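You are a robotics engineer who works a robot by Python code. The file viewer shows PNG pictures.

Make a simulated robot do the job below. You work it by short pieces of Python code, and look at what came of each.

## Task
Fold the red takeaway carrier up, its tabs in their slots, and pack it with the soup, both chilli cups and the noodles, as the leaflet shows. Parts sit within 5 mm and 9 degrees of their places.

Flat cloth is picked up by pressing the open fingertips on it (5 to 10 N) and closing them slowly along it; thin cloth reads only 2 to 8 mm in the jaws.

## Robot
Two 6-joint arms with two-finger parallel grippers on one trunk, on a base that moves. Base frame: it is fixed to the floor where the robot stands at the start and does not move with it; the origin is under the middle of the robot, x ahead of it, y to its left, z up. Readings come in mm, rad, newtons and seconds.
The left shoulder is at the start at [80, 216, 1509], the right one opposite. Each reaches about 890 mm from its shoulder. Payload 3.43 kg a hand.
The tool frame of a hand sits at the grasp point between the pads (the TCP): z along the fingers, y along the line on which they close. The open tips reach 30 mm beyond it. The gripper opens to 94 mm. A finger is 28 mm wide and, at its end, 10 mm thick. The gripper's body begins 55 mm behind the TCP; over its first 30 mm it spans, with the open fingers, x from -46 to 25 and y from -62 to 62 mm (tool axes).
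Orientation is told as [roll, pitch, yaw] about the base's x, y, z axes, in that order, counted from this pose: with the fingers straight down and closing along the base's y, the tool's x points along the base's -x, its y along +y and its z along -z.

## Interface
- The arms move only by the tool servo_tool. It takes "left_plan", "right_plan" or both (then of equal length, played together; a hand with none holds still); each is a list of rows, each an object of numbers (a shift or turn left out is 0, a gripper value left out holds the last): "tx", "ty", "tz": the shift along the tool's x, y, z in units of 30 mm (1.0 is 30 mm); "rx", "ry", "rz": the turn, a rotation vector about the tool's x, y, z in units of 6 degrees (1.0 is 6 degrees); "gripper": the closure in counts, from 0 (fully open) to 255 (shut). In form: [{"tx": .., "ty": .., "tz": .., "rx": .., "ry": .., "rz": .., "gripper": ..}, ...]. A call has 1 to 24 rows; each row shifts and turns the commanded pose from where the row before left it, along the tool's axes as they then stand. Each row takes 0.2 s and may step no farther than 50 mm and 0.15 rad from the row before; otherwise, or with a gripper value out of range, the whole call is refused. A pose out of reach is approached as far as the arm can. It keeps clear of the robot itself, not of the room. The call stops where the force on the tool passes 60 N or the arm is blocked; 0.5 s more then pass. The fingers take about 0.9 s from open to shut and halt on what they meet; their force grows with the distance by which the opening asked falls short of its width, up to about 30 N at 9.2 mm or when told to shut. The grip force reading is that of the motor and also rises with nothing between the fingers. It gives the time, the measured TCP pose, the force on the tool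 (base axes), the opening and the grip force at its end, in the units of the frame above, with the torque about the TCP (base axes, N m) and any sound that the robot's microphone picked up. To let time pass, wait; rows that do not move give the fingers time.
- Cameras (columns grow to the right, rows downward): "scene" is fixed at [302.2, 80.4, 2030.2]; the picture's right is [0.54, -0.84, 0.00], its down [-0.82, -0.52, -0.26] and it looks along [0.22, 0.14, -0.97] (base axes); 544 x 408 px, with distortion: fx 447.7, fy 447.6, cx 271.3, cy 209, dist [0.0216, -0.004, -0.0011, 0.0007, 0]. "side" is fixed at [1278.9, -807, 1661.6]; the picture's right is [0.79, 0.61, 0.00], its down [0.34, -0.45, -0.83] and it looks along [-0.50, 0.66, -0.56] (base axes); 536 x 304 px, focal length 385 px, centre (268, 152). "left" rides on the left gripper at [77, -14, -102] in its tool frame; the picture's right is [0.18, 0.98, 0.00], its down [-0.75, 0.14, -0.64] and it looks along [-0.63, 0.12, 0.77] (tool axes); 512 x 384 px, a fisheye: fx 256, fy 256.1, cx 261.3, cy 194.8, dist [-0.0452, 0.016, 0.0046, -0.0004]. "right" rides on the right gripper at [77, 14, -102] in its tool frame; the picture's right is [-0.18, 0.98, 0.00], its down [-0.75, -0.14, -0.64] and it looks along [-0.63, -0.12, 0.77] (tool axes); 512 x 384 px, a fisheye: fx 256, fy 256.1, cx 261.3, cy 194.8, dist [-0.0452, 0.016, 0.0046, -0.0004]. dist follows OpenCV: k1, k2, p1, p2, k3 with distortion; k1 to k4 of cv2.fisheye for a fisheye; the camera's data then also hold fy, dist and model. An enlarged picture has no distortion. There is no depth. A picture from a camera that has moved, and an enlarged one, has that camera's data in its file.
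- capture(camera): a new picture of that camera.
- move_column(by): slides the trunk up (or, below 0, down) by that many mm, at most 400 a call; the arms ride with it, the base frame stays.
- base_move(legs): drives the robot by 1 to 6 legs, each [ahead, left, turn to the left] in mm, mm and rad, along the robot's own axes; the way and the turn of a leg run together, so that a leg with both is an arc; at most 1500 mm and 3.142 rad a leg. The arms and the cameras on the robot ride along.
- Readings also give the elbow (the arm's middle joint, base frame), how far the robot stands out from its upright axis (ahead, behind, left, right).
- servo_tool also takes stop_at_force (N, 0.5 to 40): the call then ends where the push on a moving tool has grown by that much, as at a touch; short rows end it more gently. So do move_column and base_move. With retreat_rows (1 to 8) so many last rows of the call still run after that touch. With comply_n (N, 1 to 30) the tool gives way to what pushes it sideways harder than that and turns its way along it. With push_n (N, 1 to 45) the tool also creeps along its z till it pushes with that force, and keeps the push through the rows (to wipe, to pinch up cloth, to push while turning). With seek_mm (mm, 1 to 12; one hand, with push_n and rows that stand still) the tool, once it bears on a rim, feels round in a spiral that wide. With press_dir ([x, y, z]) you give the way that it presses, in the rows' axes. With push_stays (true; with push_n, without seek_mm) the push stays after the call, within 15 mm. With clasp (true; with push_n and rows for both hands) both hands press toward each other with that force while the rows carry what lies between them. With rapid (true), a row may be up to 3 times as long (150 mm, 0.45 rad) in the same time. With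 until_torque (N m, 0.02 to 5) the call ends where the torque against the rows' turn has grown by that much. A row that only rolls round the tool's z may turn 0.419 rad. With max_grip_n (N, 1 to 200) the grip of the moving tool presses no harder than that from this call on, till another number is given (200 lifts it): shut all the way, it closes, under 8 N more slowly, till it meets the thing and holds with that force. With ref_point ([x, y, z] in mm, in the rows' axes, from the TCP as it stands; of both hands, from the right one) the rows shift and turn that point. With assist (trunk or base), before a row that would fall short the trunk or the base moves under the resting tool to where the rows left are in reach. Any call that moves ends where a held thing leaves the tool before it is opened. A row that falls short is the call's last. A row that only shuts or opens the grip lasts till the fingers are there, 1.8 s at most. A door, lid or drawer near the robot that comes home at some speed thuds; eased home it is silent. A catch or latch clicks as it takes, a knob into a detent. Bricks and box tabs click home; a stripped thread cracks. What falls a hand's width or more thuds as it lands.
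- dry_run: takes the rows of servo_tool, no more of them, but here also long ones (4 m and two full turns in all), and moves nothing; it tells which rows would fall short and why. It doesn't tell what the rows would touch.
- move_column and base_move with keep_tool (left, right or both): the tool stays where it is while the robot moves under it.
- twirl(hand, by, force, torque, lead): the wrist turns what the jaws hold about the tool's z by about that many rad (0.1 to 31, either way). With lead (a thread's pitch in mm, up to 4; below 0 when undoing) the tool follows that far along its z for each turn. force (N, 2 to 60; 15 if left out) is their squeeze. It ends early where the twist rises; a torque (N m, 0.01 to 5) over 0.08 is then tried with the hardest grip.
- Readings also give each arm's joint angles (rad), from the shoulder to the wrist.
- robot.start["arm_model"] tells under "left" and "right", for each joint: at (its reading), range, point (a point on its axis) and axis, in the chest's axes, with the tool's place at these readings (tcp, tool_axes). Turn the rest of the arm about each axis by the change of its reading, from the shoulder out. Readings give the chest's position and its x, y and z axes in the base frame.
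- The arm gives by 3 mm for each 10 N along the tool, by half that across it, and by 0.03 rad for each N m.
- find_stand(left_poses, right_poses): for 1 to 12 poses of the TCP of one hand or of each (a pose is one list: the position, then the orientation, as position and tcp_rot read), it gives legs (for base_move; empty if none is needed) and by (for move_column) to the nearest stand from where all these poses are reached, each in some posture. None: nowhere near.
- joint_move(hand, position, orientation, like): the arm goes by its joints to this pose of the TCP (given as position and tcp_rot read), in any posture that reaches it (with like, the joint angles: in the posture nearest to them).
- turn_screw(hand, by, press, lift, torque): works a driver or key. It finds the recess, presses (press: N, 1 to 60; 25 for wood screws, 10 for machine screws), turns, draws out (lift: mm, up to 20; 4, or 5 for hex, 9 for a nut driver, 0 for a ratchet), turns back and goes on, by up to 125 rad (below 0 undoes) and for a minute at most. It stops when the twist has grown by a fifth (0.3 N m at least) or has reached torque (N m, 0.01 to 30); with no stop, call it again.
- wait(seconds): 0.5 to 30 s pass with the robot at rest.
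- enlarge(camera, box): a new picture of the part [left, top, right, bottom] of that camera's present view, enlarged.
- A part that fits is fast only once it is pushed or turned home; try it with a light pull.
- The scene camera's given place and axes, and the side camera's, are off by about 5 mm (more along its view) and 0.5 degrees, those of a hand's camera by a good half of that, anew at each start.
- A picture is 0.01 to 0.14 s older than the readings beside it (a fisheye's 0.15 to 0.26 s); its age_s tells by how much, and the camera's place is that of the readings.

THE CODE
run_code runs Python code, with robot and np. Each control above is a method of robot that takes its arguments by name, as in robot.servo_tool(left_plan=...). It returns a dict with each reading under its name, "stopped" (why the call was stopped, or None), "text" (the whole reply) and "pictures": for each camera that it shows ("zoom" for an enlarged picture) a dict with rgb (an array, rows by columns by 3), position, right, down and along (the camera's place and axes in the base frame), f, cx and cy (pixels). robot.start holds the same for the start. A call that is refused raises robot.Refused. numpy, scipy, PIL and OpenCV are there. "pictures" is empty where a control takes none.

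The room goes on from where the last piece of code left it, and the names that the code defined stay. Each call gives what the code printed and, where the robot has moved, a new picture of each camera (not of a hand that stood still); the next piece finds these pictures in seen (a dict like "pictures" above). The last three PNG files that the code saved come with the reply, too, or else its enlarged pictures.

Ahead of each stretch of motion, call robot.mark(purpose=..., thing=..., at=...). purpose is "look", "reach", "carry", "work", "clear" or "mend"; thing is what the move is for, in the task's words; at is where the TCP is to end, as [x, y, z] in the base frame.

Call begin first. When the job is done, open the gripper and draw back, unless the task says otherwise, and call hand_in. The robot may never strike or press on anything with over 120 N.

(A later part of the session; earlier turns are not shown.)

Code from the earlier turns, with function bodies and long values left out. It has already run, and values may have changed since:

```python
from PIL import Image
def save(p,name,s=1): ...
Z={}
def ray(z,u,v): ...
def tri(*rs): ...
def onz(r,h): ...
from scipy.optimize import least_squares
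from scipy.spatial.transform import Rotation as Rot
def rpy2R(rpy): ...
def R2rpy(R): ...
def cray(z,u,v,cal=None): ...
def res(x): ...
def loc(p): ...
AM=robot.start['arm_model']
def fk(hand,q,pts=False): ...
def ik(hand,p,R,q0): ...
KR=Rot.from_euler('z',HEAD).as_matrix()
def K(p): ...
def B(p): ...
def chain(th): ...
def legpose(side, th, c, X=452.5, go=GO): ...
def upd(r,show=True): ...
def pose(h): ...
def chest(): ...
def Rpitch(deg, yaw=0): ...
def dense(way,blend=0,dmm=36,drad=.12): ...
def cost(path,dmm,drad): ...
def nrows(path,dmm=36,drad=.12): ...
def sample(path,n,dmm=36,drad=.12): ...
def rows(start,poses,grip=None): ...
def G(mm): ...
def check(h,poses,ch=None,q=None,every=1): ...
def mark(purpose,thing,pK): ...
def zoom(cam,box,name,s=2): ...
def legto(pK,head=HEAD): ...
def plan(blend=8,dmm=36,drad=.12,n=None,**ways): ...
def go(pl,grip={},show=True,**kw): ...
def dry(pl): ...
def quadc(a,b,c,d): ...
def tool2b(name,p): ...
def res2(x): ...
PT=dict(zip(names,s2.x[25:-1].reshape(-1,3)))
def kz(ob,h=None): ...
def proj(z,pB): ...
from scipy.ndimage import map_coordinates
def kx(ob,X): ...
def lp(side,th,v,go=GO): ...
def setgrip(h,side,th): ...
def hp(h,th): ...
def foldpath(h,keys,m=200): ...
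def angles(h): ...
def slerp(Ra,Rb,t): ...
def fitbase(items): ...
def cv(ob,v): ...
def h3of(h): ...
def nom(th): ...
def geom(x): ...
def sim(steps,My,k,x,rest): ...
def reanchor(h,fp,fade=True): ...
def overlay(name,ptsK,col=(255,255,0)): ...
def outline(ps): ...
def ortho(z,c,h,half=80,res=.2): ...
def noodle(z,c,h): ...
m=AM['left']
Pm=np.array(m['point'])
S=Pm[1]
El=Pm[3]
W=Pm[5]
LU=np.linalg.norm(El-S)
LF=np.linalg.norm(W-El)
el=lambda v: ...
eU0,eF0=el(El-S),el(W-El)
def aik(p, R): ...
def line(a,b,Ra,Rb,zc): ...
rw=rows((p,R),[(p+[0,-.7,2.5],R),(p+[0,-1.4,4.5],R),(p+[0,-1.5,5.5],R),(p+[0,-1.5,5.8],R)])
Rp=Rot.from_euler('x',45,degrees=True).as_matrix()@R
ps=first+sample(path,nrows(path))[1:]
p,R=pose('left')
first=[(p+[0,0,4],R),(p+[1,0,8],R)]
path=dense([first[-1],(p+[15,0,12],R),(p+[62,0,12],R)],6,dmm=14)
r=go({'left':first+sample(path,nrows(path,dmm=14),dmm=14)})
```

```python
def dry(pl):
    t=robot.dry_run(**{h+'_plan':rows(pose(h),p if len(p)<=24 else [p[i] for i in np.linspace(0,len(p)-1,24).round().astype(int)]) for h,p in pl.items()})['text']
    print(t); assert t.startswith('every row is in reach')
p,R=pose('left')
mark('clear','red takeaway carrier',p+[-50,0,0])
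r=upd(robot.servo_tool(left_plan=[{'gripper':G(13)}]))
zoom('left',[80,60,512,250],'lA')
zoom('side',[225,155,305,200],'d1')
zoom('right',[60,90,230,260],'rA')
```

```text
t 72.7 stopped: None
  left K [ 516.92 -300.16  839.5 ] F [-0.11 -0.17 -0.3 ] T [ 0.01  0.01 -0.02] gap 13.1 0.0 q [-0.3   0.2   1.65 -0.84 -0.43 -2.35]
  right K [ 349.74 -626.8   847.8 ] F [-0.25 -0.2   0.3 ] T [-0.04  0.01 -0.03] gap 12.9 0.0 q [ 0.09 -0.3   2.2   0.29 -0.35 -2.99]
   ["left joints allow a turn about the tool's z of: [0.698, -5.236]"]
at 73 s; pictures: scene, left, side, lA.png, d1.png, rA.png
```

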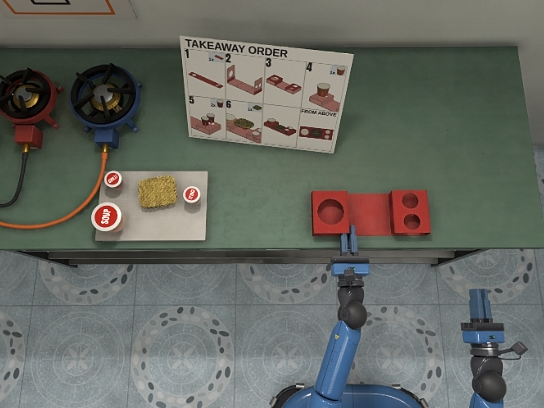

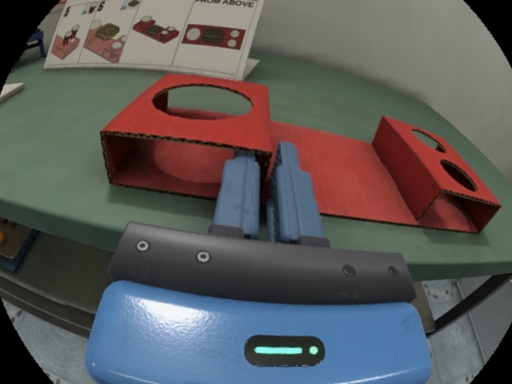

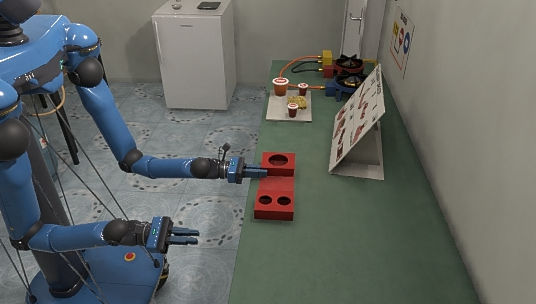

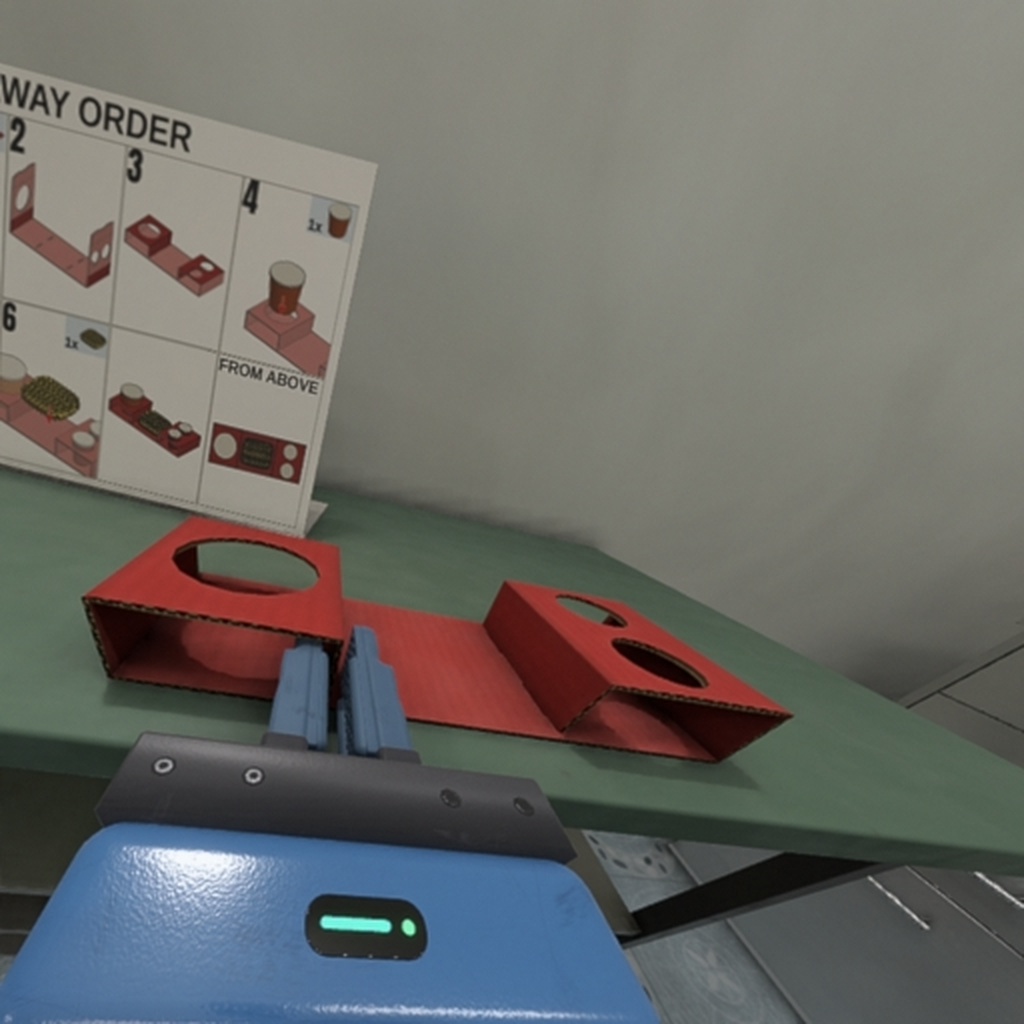

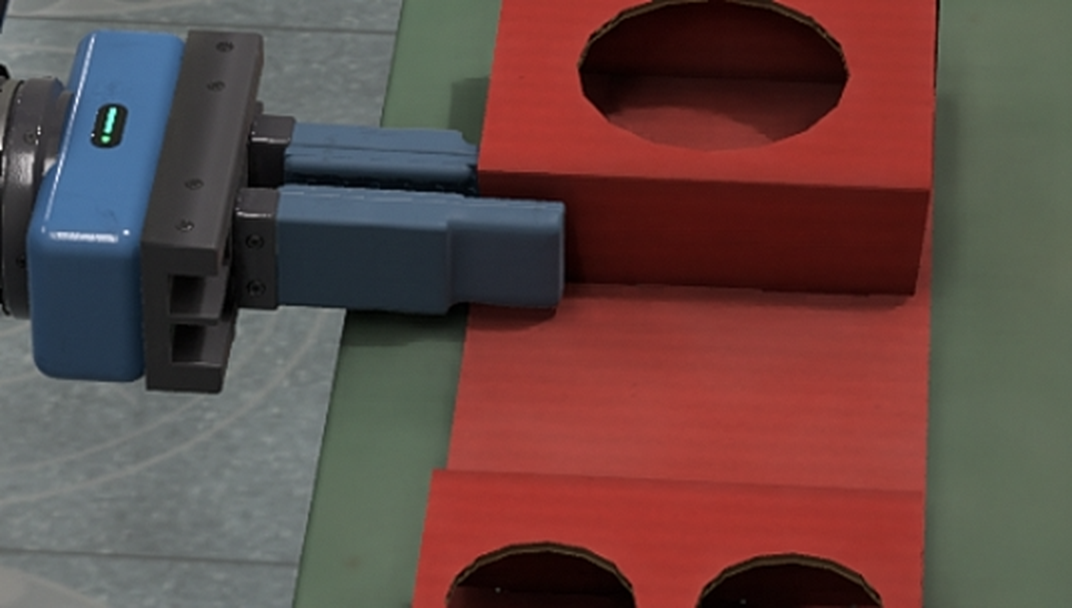

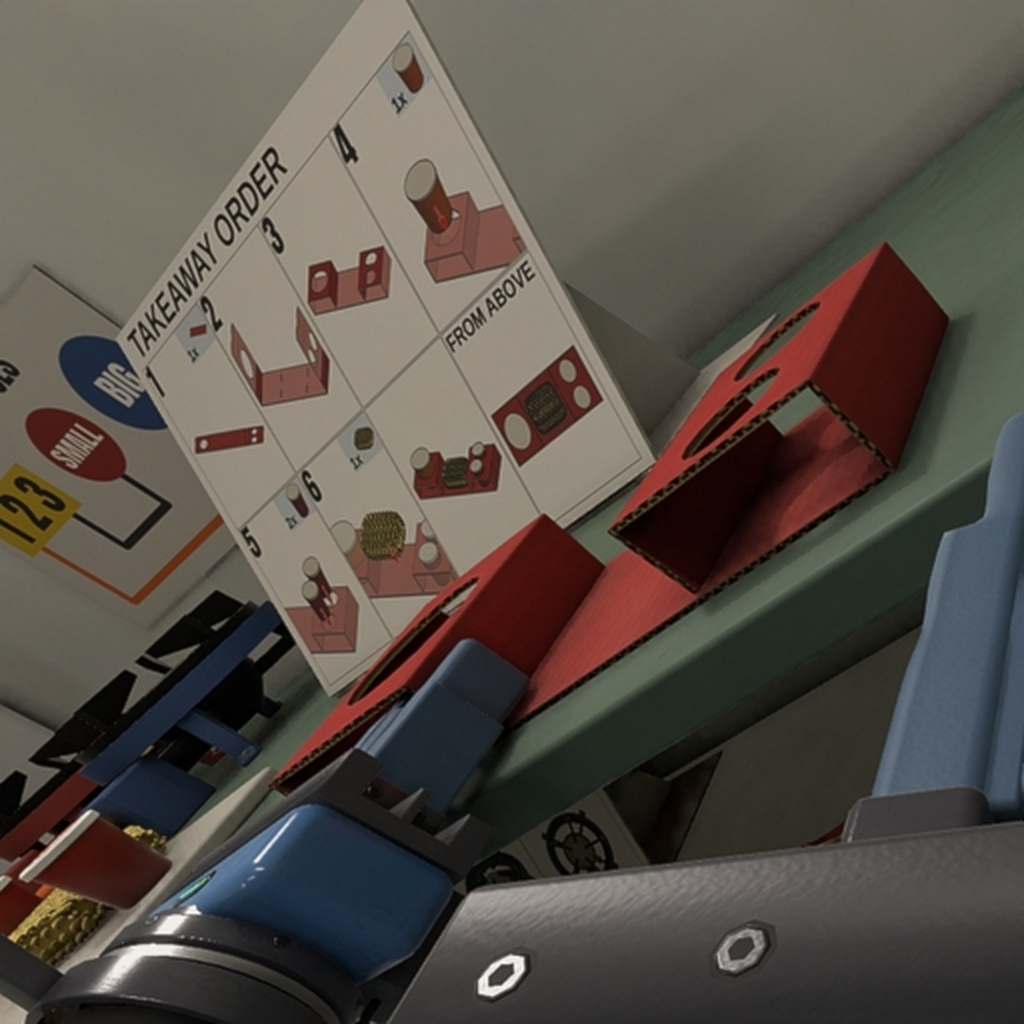

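```python
p,R=pose('left'); pr,Rr=pose('right')
def rollpitch(roll,pit): return Rpitch(pit)@Rot.from_euler('z',roll,degrees=True).as_matrix()
rollof=lambda R:np.degrees(Rot.from_matrix(Rpitch(0).T@R).as_rotvec())
print(rollof(R),rollof(Rr))
first=[(p+[-6,0,0],R),(p+[-22,0,0],R),(p+[-46,0,1],R),(p+[-72,5,3],R)]
n=22; ts=np.arange(1,n+1)/n; ease=lambda t:1-(1-t)**2
a=first[-1][0]; b=np.array([330,60,800.])
psL=first+[(a+(b-a)*[ease(t),t*t*(3-2*t),t*t*(3-2*t)],rollpitch(180-165*t,55*t)) for t in ts]
ts2=np.arange(1,n+5)/(n+4); r0_=rollof(Rr)[2]; b2=np.array([180,-830,770.])
psR=[(pr+(b2-pr)*t*t*(3-2*t),rollpitch(r0_+110*ease(t),60*ease(t))) for t in ts2]
ql=check('left',psL); qr=check('right',psR); pl={'left':psL,'right':psR}; dry(pl)
for h in pl: print(max(np.linalg.norm([x['rx'],x['ry'],x['rz']]) for x in rows(pose(h),pl[h]))*np.radians(6))
mark('clear','red takeaway carrier',b)
rwL=rows(pose('left'),psL); rwL[5]['gripper']=0; rwR=rows(pose('right'),psR,0)
for i in(0,13):
    if i: mark('reach','soup',[555,336,975])
    r=upd(robot.servo_tool(left_plan=rwL[i:i+13],right_plan=rwR[i:i+13])); assert not r['stopped']
zoom('scene',[300,165,440,270],'s2')
```

```text
[  1.42   0.06 179.97] [  -0.18    0.51 -155.89]
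left err 0.0 margin 0.26 end [ 0.66  0.21  2.05  0.36 -1.75 -0.75] min [-0.35 -0.16  1.67 -0.84 -1.75 -2.37] max [ 0.67  0.21  2.28  0.43 -0.43 -0.75] step 0.1359176173884582
right err 0.0001 margin 0.12 end [ 0.91 -0.06  2.31  0.43 -1.89 -1.51] min [ 0.1  -0.29  2.24  0.2  -1.89 -2.79] max [ 0.91 -0.06  2.43  0.43 -0.47 -1.51] step 0.168008074607767
every row is in reach
0.13797053803204293
0.16317868745453096
Traceback (most recent call last):
  File "code46", line 18, in <module>
    r=upd(robot.servo_tool(left_plan=rwL[i:i+13],right_plan=rwR[i:i+13])); assert not r['stopped']
          ~~~~~~~~~~~~~~~~^^^^^^^^^^^^^^^^^^^^^^^^^^^^^^^^^^^^^^^^^^^^^^
Refused: row 1 steps farther than a row can; nothing moved
at 73 s; pictures: scene, side
```

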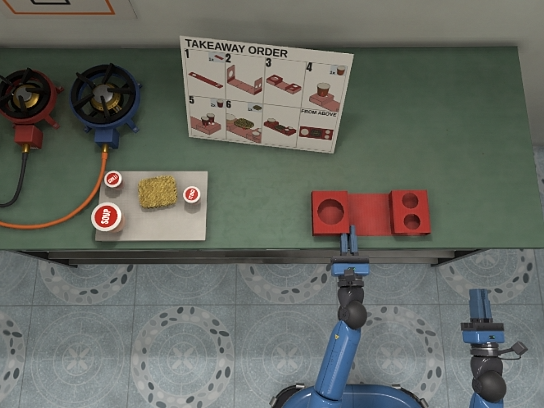

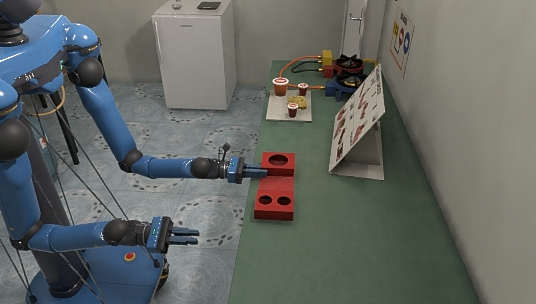

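```python
e2=lambda t:1-(1-t)**1.5
psR=[(pr+(b2-pr)*t*t*(3-2*t),rollpitch(r0_+100*e2(t),55*e2(t))) for t in ts2]
qr=check('right',psR); pl={'left':psL,'right':psR}; dry(pl)
rwL=rows(pose('left'),psL); rwL[5]['gripper']=0; rwR=rows(pose('right'),psR,0)
for i in(0,13):
    if i: mark('reach','soup',[555,336,975])
    r=upd(robot.servo_tool(left_plan=rwL[i:i+13],right_plan=rwR[i:i+13])); assert not r['stopped']
zoom('scene',[300,165,440,270],'s2')
```

```text
right err 0.0001 margin 0.14 end [ 0.96 -0.1   2.32  0.51 -1.81 -1.72] min [ 0.1  -0.3   2.23  0.24 -1.81 -2.86] max [ 0.96 -0.1   2.42  0.54 -0.43 -1.72] step 0.1176359122323789
every row is in reach
t 76.3 stopped: None
  left K [ 372.46 -166.04  826.3 ] F [ 0.45 -0.41  0.  ] T [-0.    0.01 -0.01] gap 93.6 0.1 q [ 0.02 -0.15  2.26  0.01 -0.93 -1.97]
  right K [ 262.87 -728.26  808.3 ] F [-0.31  0.08  0.2 ] T [ 0.02 -0.01  0.01] gap 94.0 0.0 q [ 0.58 -0.25  2.42  0.48 -1.35 -2.08]
   ["left joints allow a turn about the tool's z of: [1.047, -4.887]", "right joints allow a turn about the tool's z of: [5.061, -0.873]"]
t 79.4 stopped: None
  left K [330.06  60.61 799.6 ] F [0.83 0.54 0.  ] T [-0.01  0.02  0.  ] gap 93.6 0.1 q [ 0.66  0.21  2.06  0.36 -1.75 -0.74]
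  right K [ 178.77 -831.51  771.1 ] F [-0.19 -0.47 -0.2 ] T [ 0.01 -0.03 -0.01] gap 94.0 0.3 q [ 0.97 -0.09  2.33  0.51 -1.82 -1.72]
   ["left joints allow a turn about the tool's z of: [2.269, -3.665]", "right joints allow a turn about the tool's z of: [4.712, -1.222]"]
at 79 s; pictures: scene, right, left, side, s2.png
```

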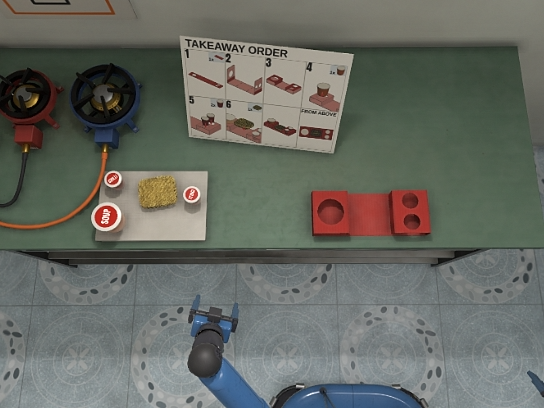

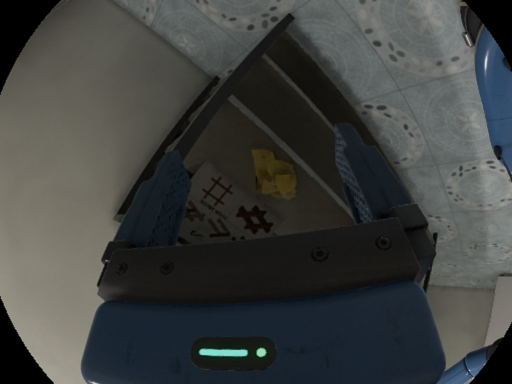

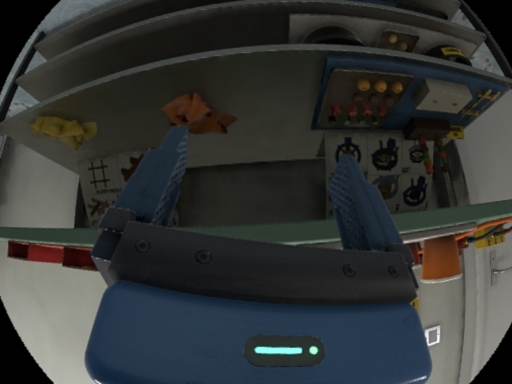

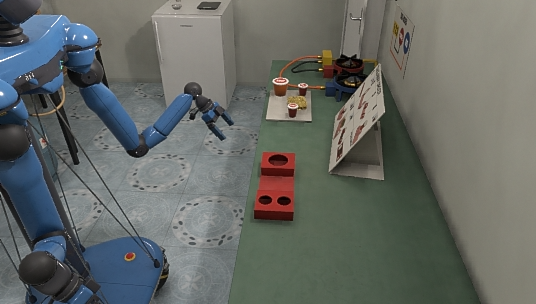

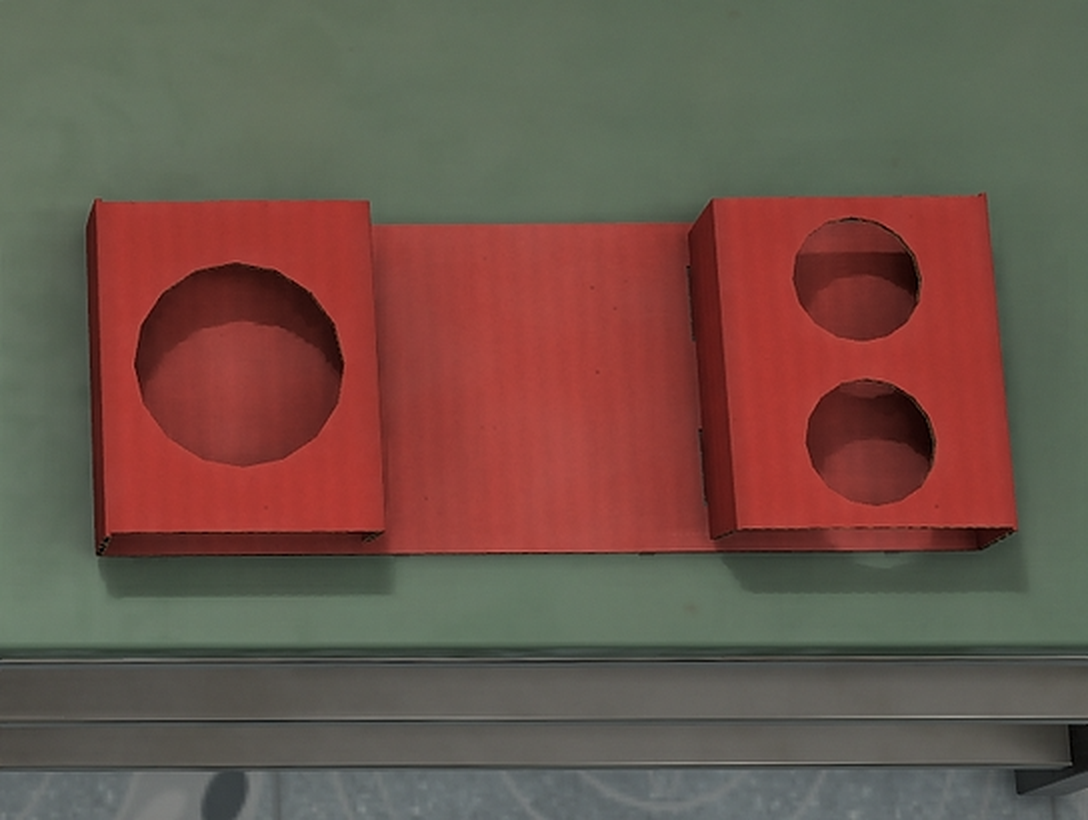

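```python
HD=858.0
def circ(name,pts,h):
    P=np.array([kz((name,*p),h)[:2] for p in pts]); A=np.c_[2*P,np.ones(len(P))]; x=np.linalg.lstsq(A,(P**2).sum(1),rcond=None)[0]
    print('circle',x[:2],'dia',round(2*np.sqrt(x[2]+x[:2]@x[:2]),1)); return x[:2]
hS=circ('s2',[(135,364),(237,263),(344,363),(243,466)],HD)
hF=circ('s2',[(793,279),(851,217),(922,278),(863,340)],HD)
hN=circ('s2',[(806,441),(865,378),(937,441),(877,505)],HD)
print([kz(('s2',*p),HD) for p in[(96,199),(369,201),(385,531),(110,535),(713,198),(986,194),(1017,531),(737,529)]],[kz(('s2',*p),821.5) for p in[(97,555),(983,549),(380,225),(685,223)]])
r=upd(robot.move_column(by=282)); assert not r['stopped']
r=upd(robot.base_move(legs=[legto([80,-262])])); assert not r['stopped']
print(chest())
Rc=Rpitch(70); tipc=np.array([0,0,30.])
soup=K(PT['soup'])
def cupgrip(top,depth): # TCP such that the pads' centre line crosses the lid's rim, tips depth below the lid
    rim=np.array(top)-[0,0,2.5]; z=Rc[:,2]; return rim+z*((depth-2.5)/-z[2]-30)
gS=cupgrip(soup,22); print(gS)
pl=plan(left=[(gS+[0,-25,75],slerp(pose('left')[1],Rc,.9)),(gS+[0,0,42],Rc)]); check('left',pl['left']); dry(pl)
mark('reach','soup',gS)
r=go(pl)
zoom('left',[120,10,400,250],'lA')
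```

```text
circle [ 583.73 -252.17] dia 72.3
circle [ 614.03 -468.13] dia 44.6
circle [ 555.92 -468.48] dia 44.9
[array([ 643.27, -203.92,  858.  ]), array([ 642.36, -299.45,  858.  ]), array([ 524.75, -299.9 ,  858.  ]), array([ 523.5, -205.9,  858. ]), array([ 643.23, -419.85,  858.  ]), array([ 644.51, -515.44,  858.  ]), array([ 524.42, -515.67,  858.  ]), array([ 525.26, -420.16,  858.  ])] [array([ 523.52, -204.58,  821.5 ]), array([ 525.19, -516.22,  821.5 ]), array([ 644.2 , -309.37,  821.5 ]), array([ 644.75, -419.23,  821.5 ])]
t 83.4 stopped: None
  left K [ 329.68   59.67 1081.8 ] F [0.22 0.34 0.2 ] T [-0.03 -0.01  0.01] gap 93.6 0.1 q [ 0.66  0.21  2.06  0.36 -1.75 -0.74]
  right K [ 178.7 -832.9 1052. ] F [ 0.42 -0.27  0.7 ] T [ 0.02  0.02 -0.04] gap 94.0 0.0 q [ 0.97 -0.09  2.32  0.51 -1.82 -1.72]
t 85.9 stopped: None
  left K [ 579.7   187.05 1081.  ] F [-0.81  0.41 -0.5 ] T [-0.03  0.01  0.01] gap 93.6 0.0 q [ 0.66  0.21  2.06  0.36 -1.75 -0.74]
  right K [ 433.76 -705.45 1053.4 ] F [0.27 0.78 0.5 ] T [-0.    0.04 -0.02] gap 94.0 0.0 q [ 0.97 -0.09  2.33  0.51 -1.82 -1.72]
(array([  81.31, -261.47, 1418.4 ]), array([[ 1.,  0.,  0.],
       [-0.,  1.,  0.],
       [-0., -0.,  1.]]))
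[557.93 336.63 907.59]
left err 0.0 margin 0.25 end [ 0.87  0.43  1.37  0.26 -1.57 -0.83] min [ 0.68  0.23  1.37  0.26 -1.75 -0.83] max [ 0.87  0.43  2.02  0.36 -1.57 -0.75] step 0.12350887584473291
every row is in reach
t 87.9 stopped: None
  left K [555.3  335.48 949.9 ] F [-0.39  0.49 -0.8 ] T [-0.01 -0.    0.02] gap 93.6 0.0 q [ 0.87  0.43  1.37  0.27 -1.57 -0.84]
  right K [ 433.24 -705.71 1053.7 ] F [ 0.23 -0.75 -0.4 ] T [ 0.02  0.03 -0.03] gap 94.0 0.0 q [ 0.97 -0.09  2.33  0.51 -1.82 -1.72]
   ["left joints allow a turn about the tool's z of: [2.094, -3.84]"]
  miss left [-2.63 -1.14  0.31] [-0.16 -0.23  0.  ]
at 88 s; pictures: scene, right, left, side, lA.png
```

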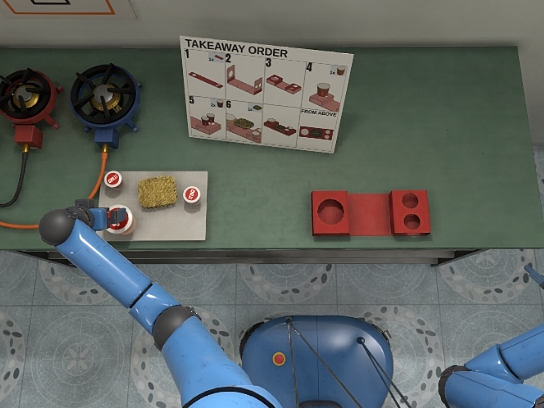

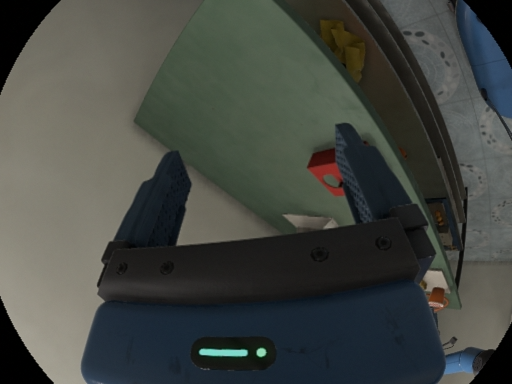

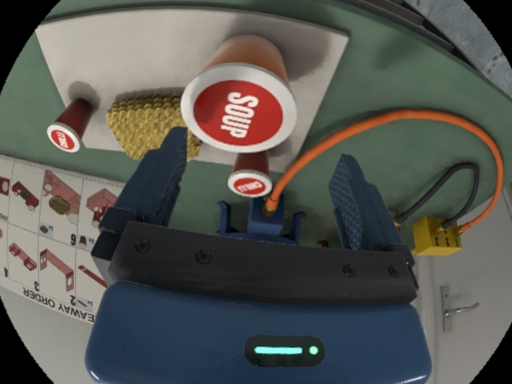

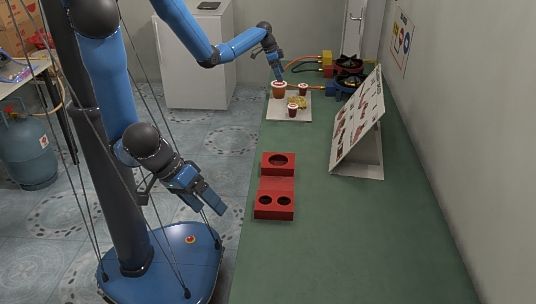

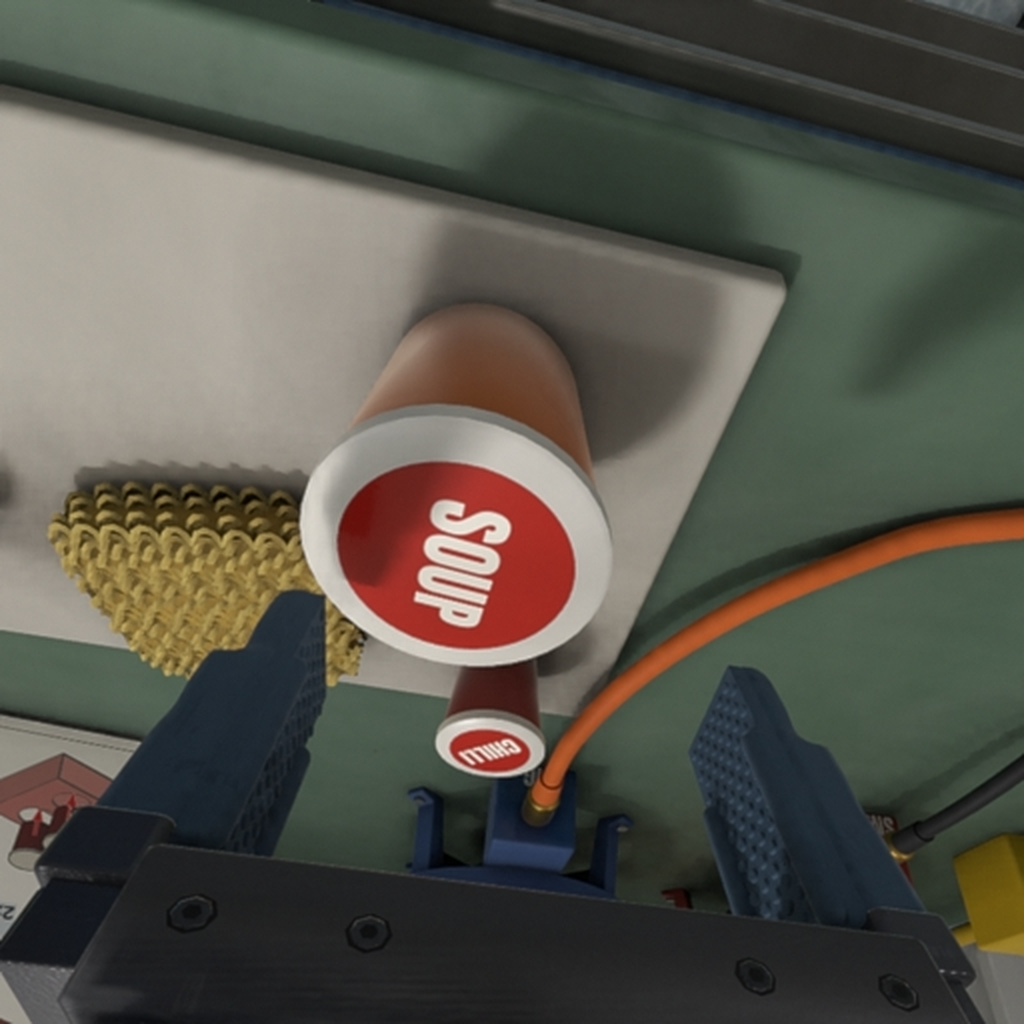

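```python
def label(z,c,h,rad,show=True):
    if isinstance(z,str): z=Z[z]
    c=np.array(c[:2],float); rgb=z['rgb'].astype(float); f=rgb[...,1]/(rgb[...,0]+1)
    for it,wd in enumerate((7,3,1.5)):
        pts=[]
        for a in np.linspace(0,2*np.pi,72,endpoint=False):
            rr=np.arange(rad-wd,rad+wd,.05); P=np.c_[c[0]+rr*np.cos(a),c[1]+rr*np.sin(a),np.full(len(rr),h)]
            px=proj(z,P@KR.T); v=map_coordinates(f,[px[:,1],px[:,0]],order=1); g=map_coordinates(rgb[...,1],[px[:,1],px[:,0]],order=1)
            k=np.where((v[:-1]<.6)&(v[1:]>=.6)&(g[1:]>45))[0]
            if len(k): pts.append(P[k[np.argmin(abs(rr[k]-rad))],:2])
        P=np.array(pts); x=least_squares(lambda x:np.linalg.norm(P-x[:2],axis=1)-x[2],np.r_[c,rad],loss='cauchy',f_scale=.3).x; c,rad=x[:2],x[2]
    if show: print('label',c,'z',h,'dia',round(2*rad,2),len(P))
    return np.r_[c,h],rad
LS=label('sf',soup,901.4,29.7); LC1=label('sf',K(PT['ch1']),883.5,17); LC2=label('sf',K(PT['ch2']),883.5,17)
def lid(z,c,h,rad):
    if isinstance(z,str): z=Z[z]
    p,r_=label(z,c,h,rad); o=K(cray(z,0,0)[0]); q=o+(p-o)*rad/r_; print(' by size',q); return q
sp=lid('lA',soup,901.4,LS[1]); c1=lid('lA',LC1[0],883.5,LC1[1])
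print(kz(('lA',783,272),828.5))
```

```text
label [561.12 336.82] z 901.4 dia 59.05 72
label [669.47 334.87] z 883.5 dia 34.2 72
label [625.95 121.01] z 883.5 dia 34.05 72
label [562.45 333.26] z 901.4 dia 52.92 8
 by size [576.33 334.83 887.82]
label [662.24 336.06] z 883.5 dia 31.95 72
 by size [677.68 337.2  874.  ]
[506.71 383.77 828.5 ]
at 88 s; pictures: none, as the robot has not moved
```

```python
zoom('left',[170,30,310,210],'lB')
circ('lA',[(338,540),(435,461),(575,565),(475,648)],901.4)
a=ortho('lA',soup,901.4,60,.25)[0]; b=ortho('lB',soup,901.4,60,.25)[0]
Image.fromarray(np.hstack([a,b])).save('o.png')
print({k:v for k,v in Z['lA'].items() if k not in('rgb',)})
z=zoom('side',[250,55,330,100],'d1')
p,R=pose('left')
overlay('d1',[p+R@[x,y,30] for x in(-14,14) for y in(-57,-47,47)]+[soup])
z=zoom('scene',[60,170,150,250],'s1')
overlay('s1',[p+R@[x,y,30] for x in(-14,14) for y in(-57,-47,47)]+[soup])
```

```text
circle [552.74 315.38] dia 56.4
{'position': array([ 200.4,  514. , 1017.7]), 'right': array([-0.68,  0.73, -0.07]), 'down': array([0.33, 0.38, 0.86]), 'along': array([ 0.66,  0.56, -0.5 ]), 'f': 317.4, 'cx': 259.0, 'cy': 385.7, 'age_s': 0.196, 's': 2, 'cam': 'left', 'Rt': array([[-0.79, -0.54,  0.29],
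       [-0.51,  0.84,  0.19],
       [-0.35, -0.  , -0.94]]), 'tcp': array([283. , 583.8, 949.9])}
at 88 s; pictures: o.png, d1.png, s1.png
```

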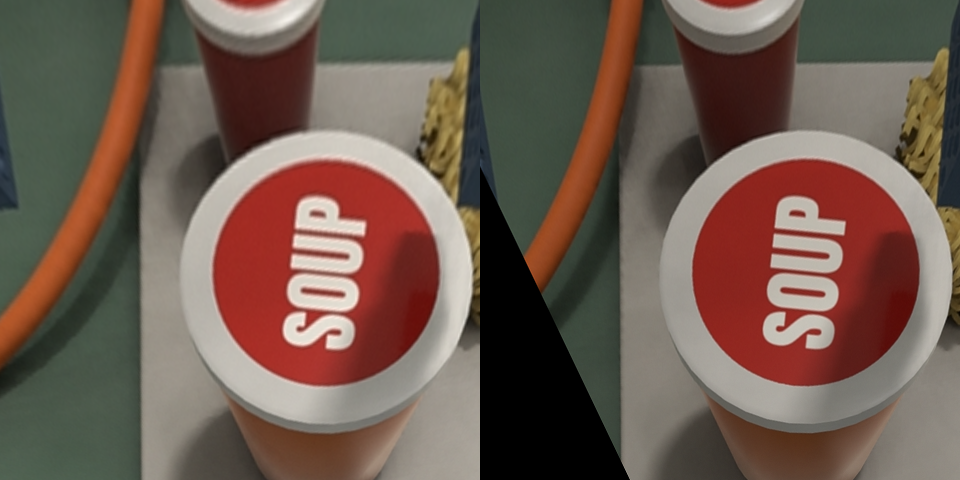

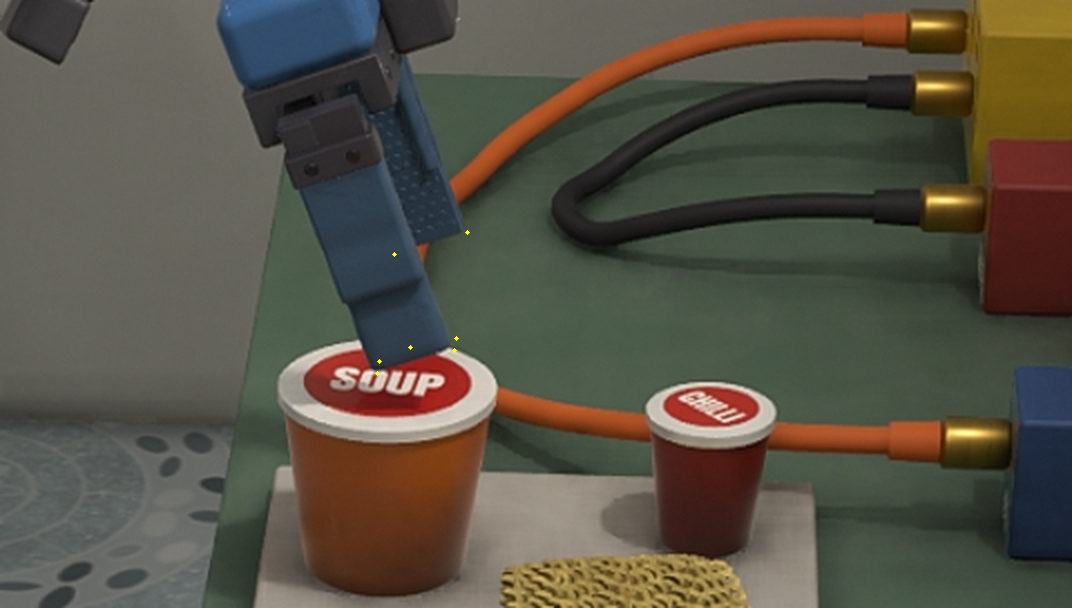

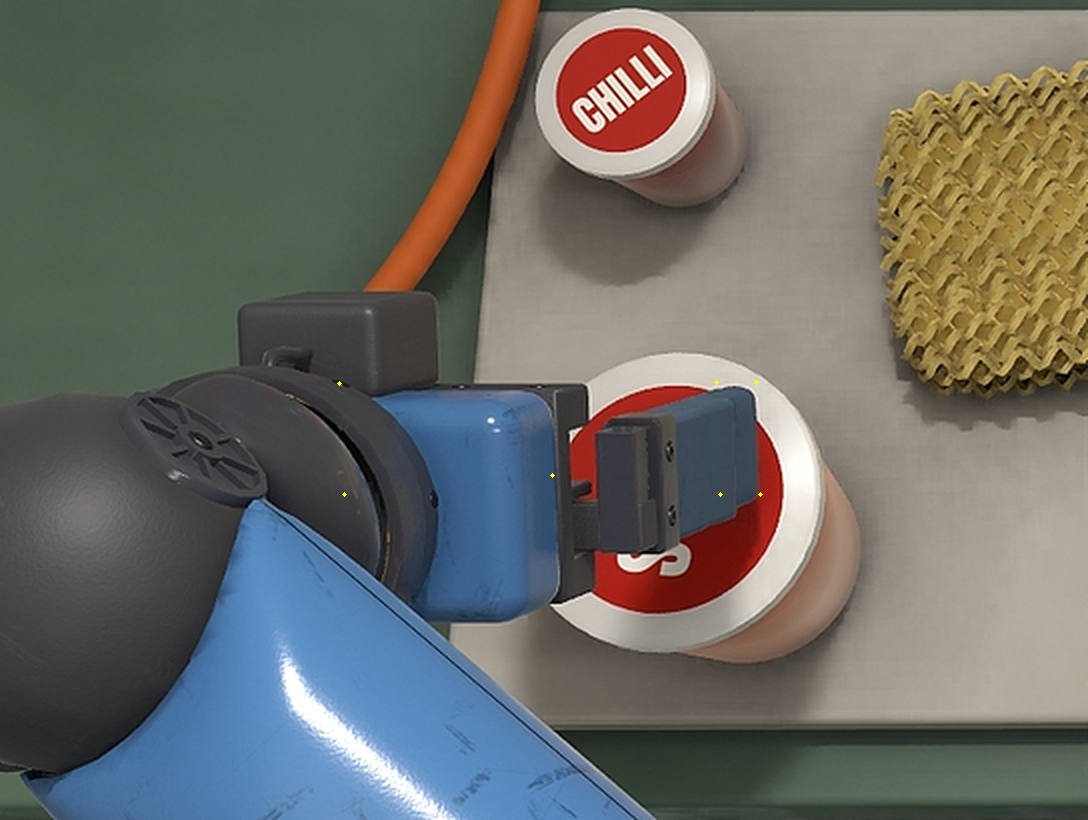

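```python
a,ra=label('lB',[552.7,315.4],901.4,28.2)
g=kz(('s1',670,499),901.4); print(g)
b=circ('s1',[(685,386),(783,490),(660,612),(740,585),(600,590),(605,413)],901.4)
oa=cray('lB',0,0)[0]; da=B(a)-oa; ob=cray('s1',0,0)[0]; db=B(np.r_[b,901.4])-ob
P,e=tri((oa,da/np.linalg.norm(da)),(ob,db/np.linalg.norm(db)),cray('d1',388,382)); print(K(P),e)
P,e=tri((ob,db/np.linalg.norm(db)),cray('d1',388,382)); print(K(P),e)
label('s1',LC1[0],883.5,17); label('lB',[662,336],883.5,16)
print(K(tri(cray('s1',621,90),cray('d1',711,406))[0]))
zoom('scene',[60,170,150,250],'s2'); print(np.abs(Z['s2']['rgb'].astype(int)-Z['s1']['rgb']).mean())
```

```text
label [553.08 315.27] z 901.4 dia 56.58 72
[554.81 306.28 901.4 ]
circle [554.98 306.08] dia 58.1
[555.62 311.66 897.83] [np.float64(3.538652210253589), np.float64(4.091699802482192), np.float64(1.3932550405298474)]
[554.95 306.05 901.48] [np.float64(0.011223300169269769), np.float64(0.011223300169605366)]
label [669.52 334.85] z 883.5 dia 34.24 72
label [662.53 336.15] z 883.5 dia 32.58 72
[669.12 334.7  883.55]
0.8200263032042086
at 88 s; pictures: s2.png
```

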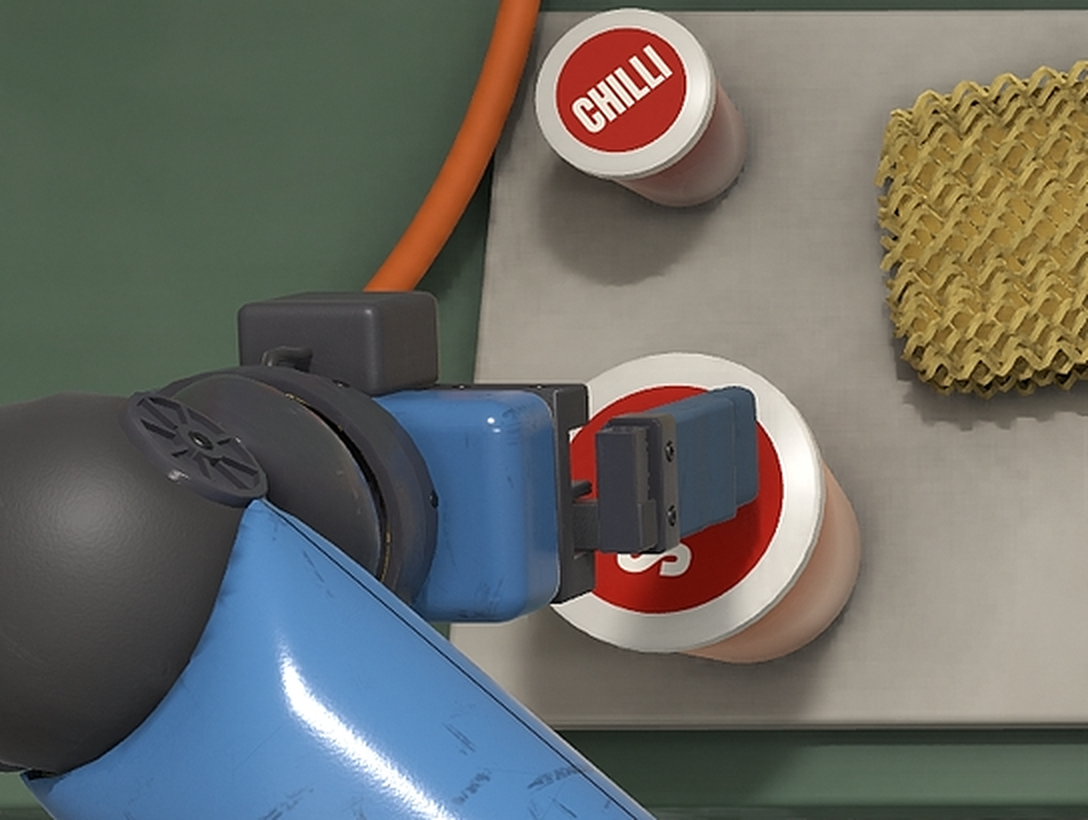

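```python
r=upd(robot.wait(seconds=1.0))
zoom('scene',[60,170,150,250],'s1'); zoom('side',[250,55,330,100],'d1'); zoom('left',[140,20,310,210],'lB')
```

```text
t 88.9 stopped: None
  left K [554.6  336.06 950.5 ] F [-0.26  0.88 -0.1 ] T [-0.    0.01 -0.03] gap 93.6 0.2 q [ 0.87  0.43  1.38  0.27 -1.57 -0.84]
  right K [ 432.99 -705.91 1053.7 ] F [ 0.36 -0.36 -0.5 ] T [ 0.03  0.03 -0.02] gap 94.0 0.0 q [ 0.97 -0.09  2.33  0.51 -1.82 -1.72]
at 89 s; pictures: scene, side, s1.png, d1.png, lB.png
```

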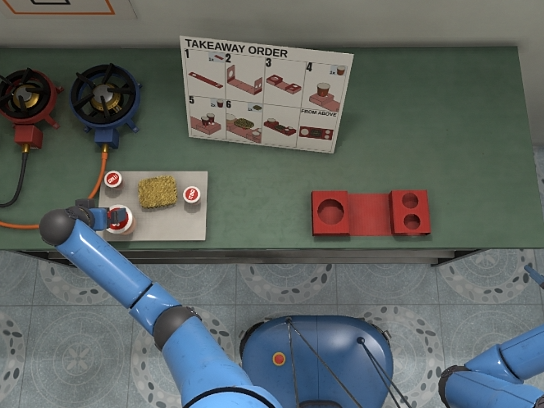

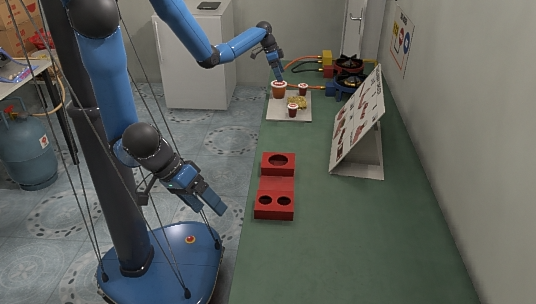

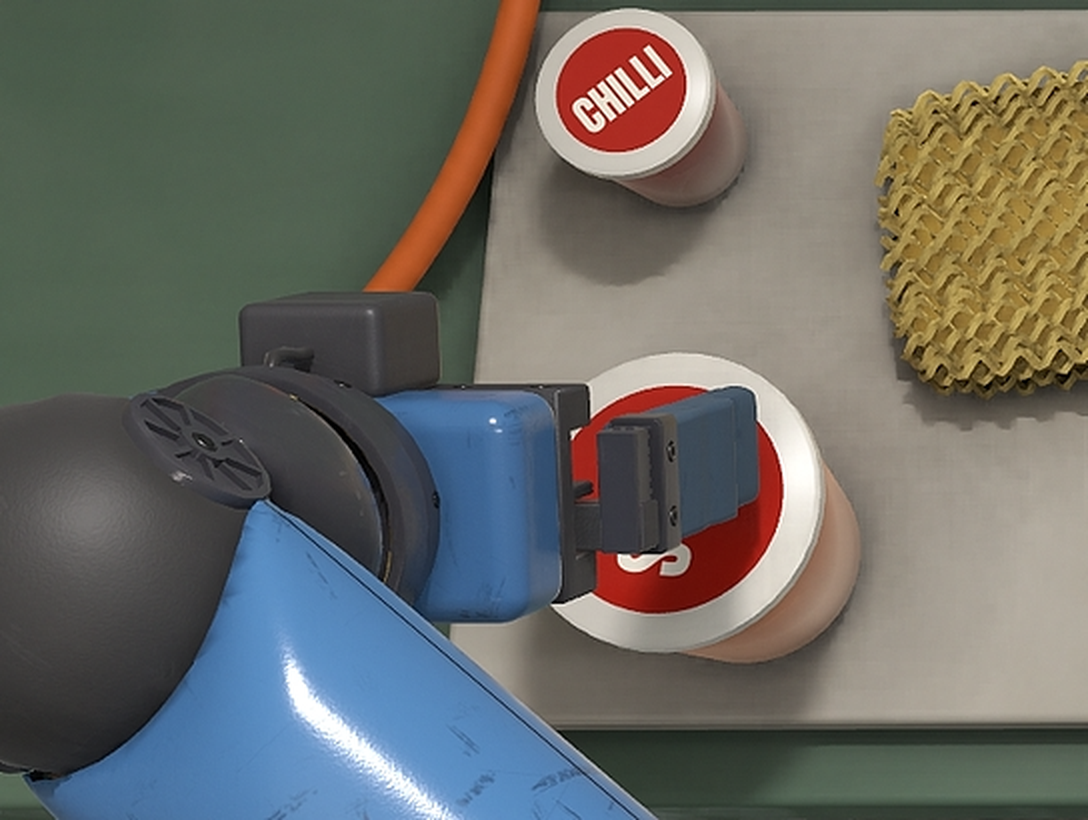

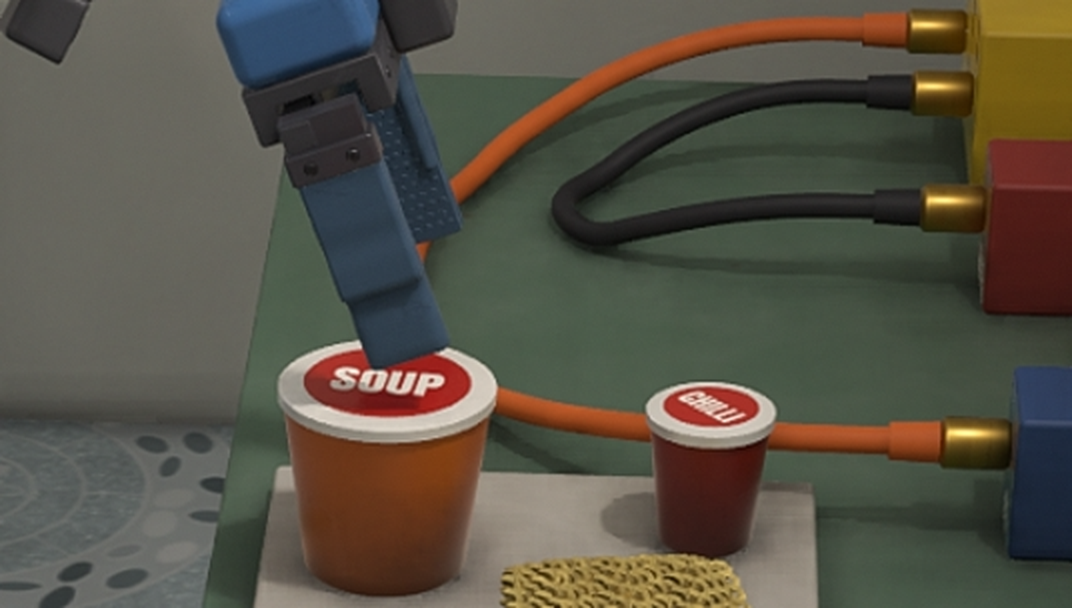

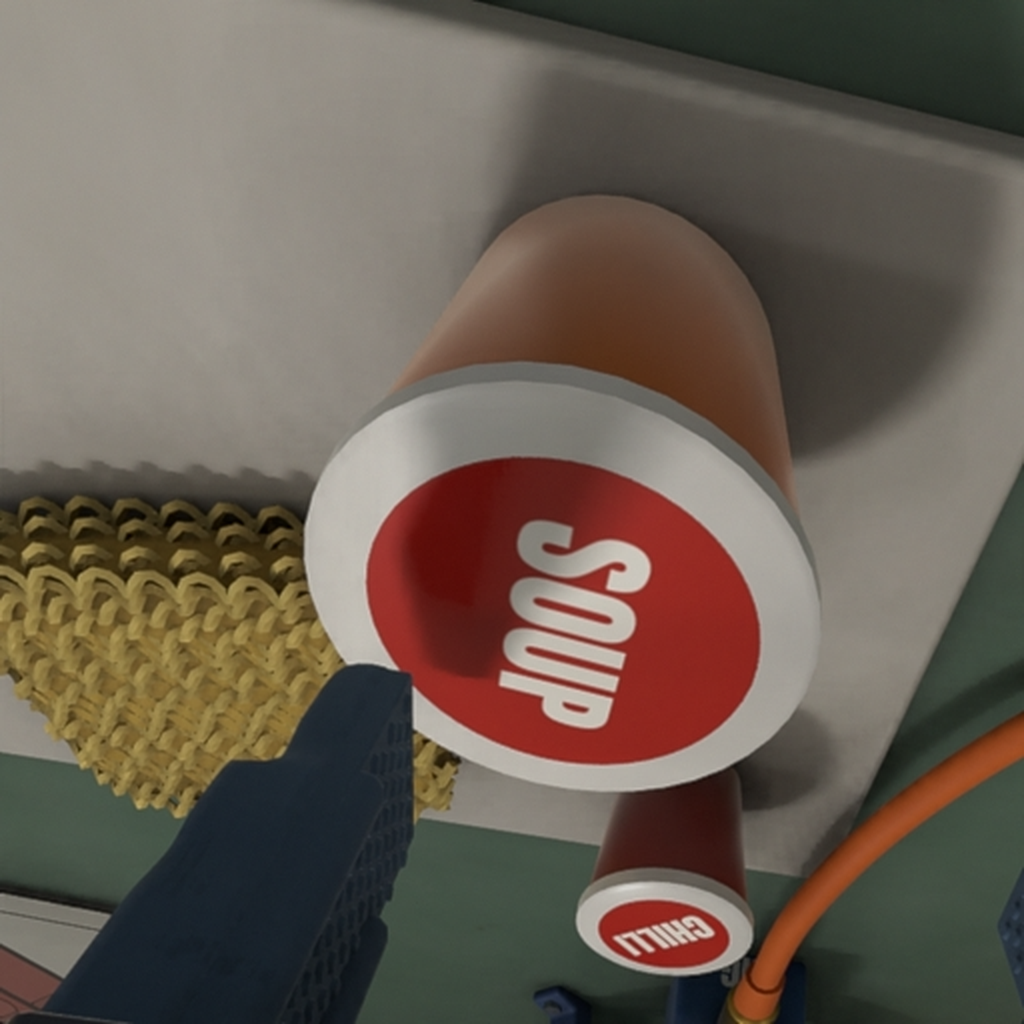

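```python
sp=lid('lB',[555,306],901.4,LS[1]); c1=lid('lB',[667,335],883.5,LC1[1])
soup=np.array([555,306.1,901.4]); assert np.linalg.norm(sp[:2]-soup[:2])<4.5
gS=cupgrip(soup,22)
pl=plan(left=[(gS+[0,0,35],Rc),(gS,Rc)],dmm=13,blend=5); dry(pl)
mark('reach','soup',gS)
r=go(pl)
zoom('left',[150,60,380,260],'lB'); zoom('side',[250,55,330,100],'d1')
```

```text
label [554.85 307.48] z 901.4 dia 58.28 71
 by size [556.34 307.32 899.85]
label [667.65 334.76] z 883.5 dia 33.22 72
 by size [674.28 335.2  879.52]
every row is in reach
t 90.5 stopped: None
  left K [554.05 306.01 908.2 ] F [-0.03  0.14 -0.1 ] T [-0.02  0.   -0.02] gap 93.6 0.0 q [ 0.83  0.35  1.36  0.26 -1.48 -0.82]
  right K [ 433.13 -705.88 1053.7 ] F [ 0.81 -0.41 -1.1 ] T [ 0.01 -0.04  0.02] gap 94.0 0.2 q [ 0.97 -0.09  2.33  0.51 -1.82 -1.72]
   ["left joints allow a turn about the tool's z of: [2.094, -3.84]"]
  miss left [ 2.21 -0.09  0.61] [-0.11  0.18 -0.04]
at 91 s; pictures: scene, left, side, lB.png, d1.png
```

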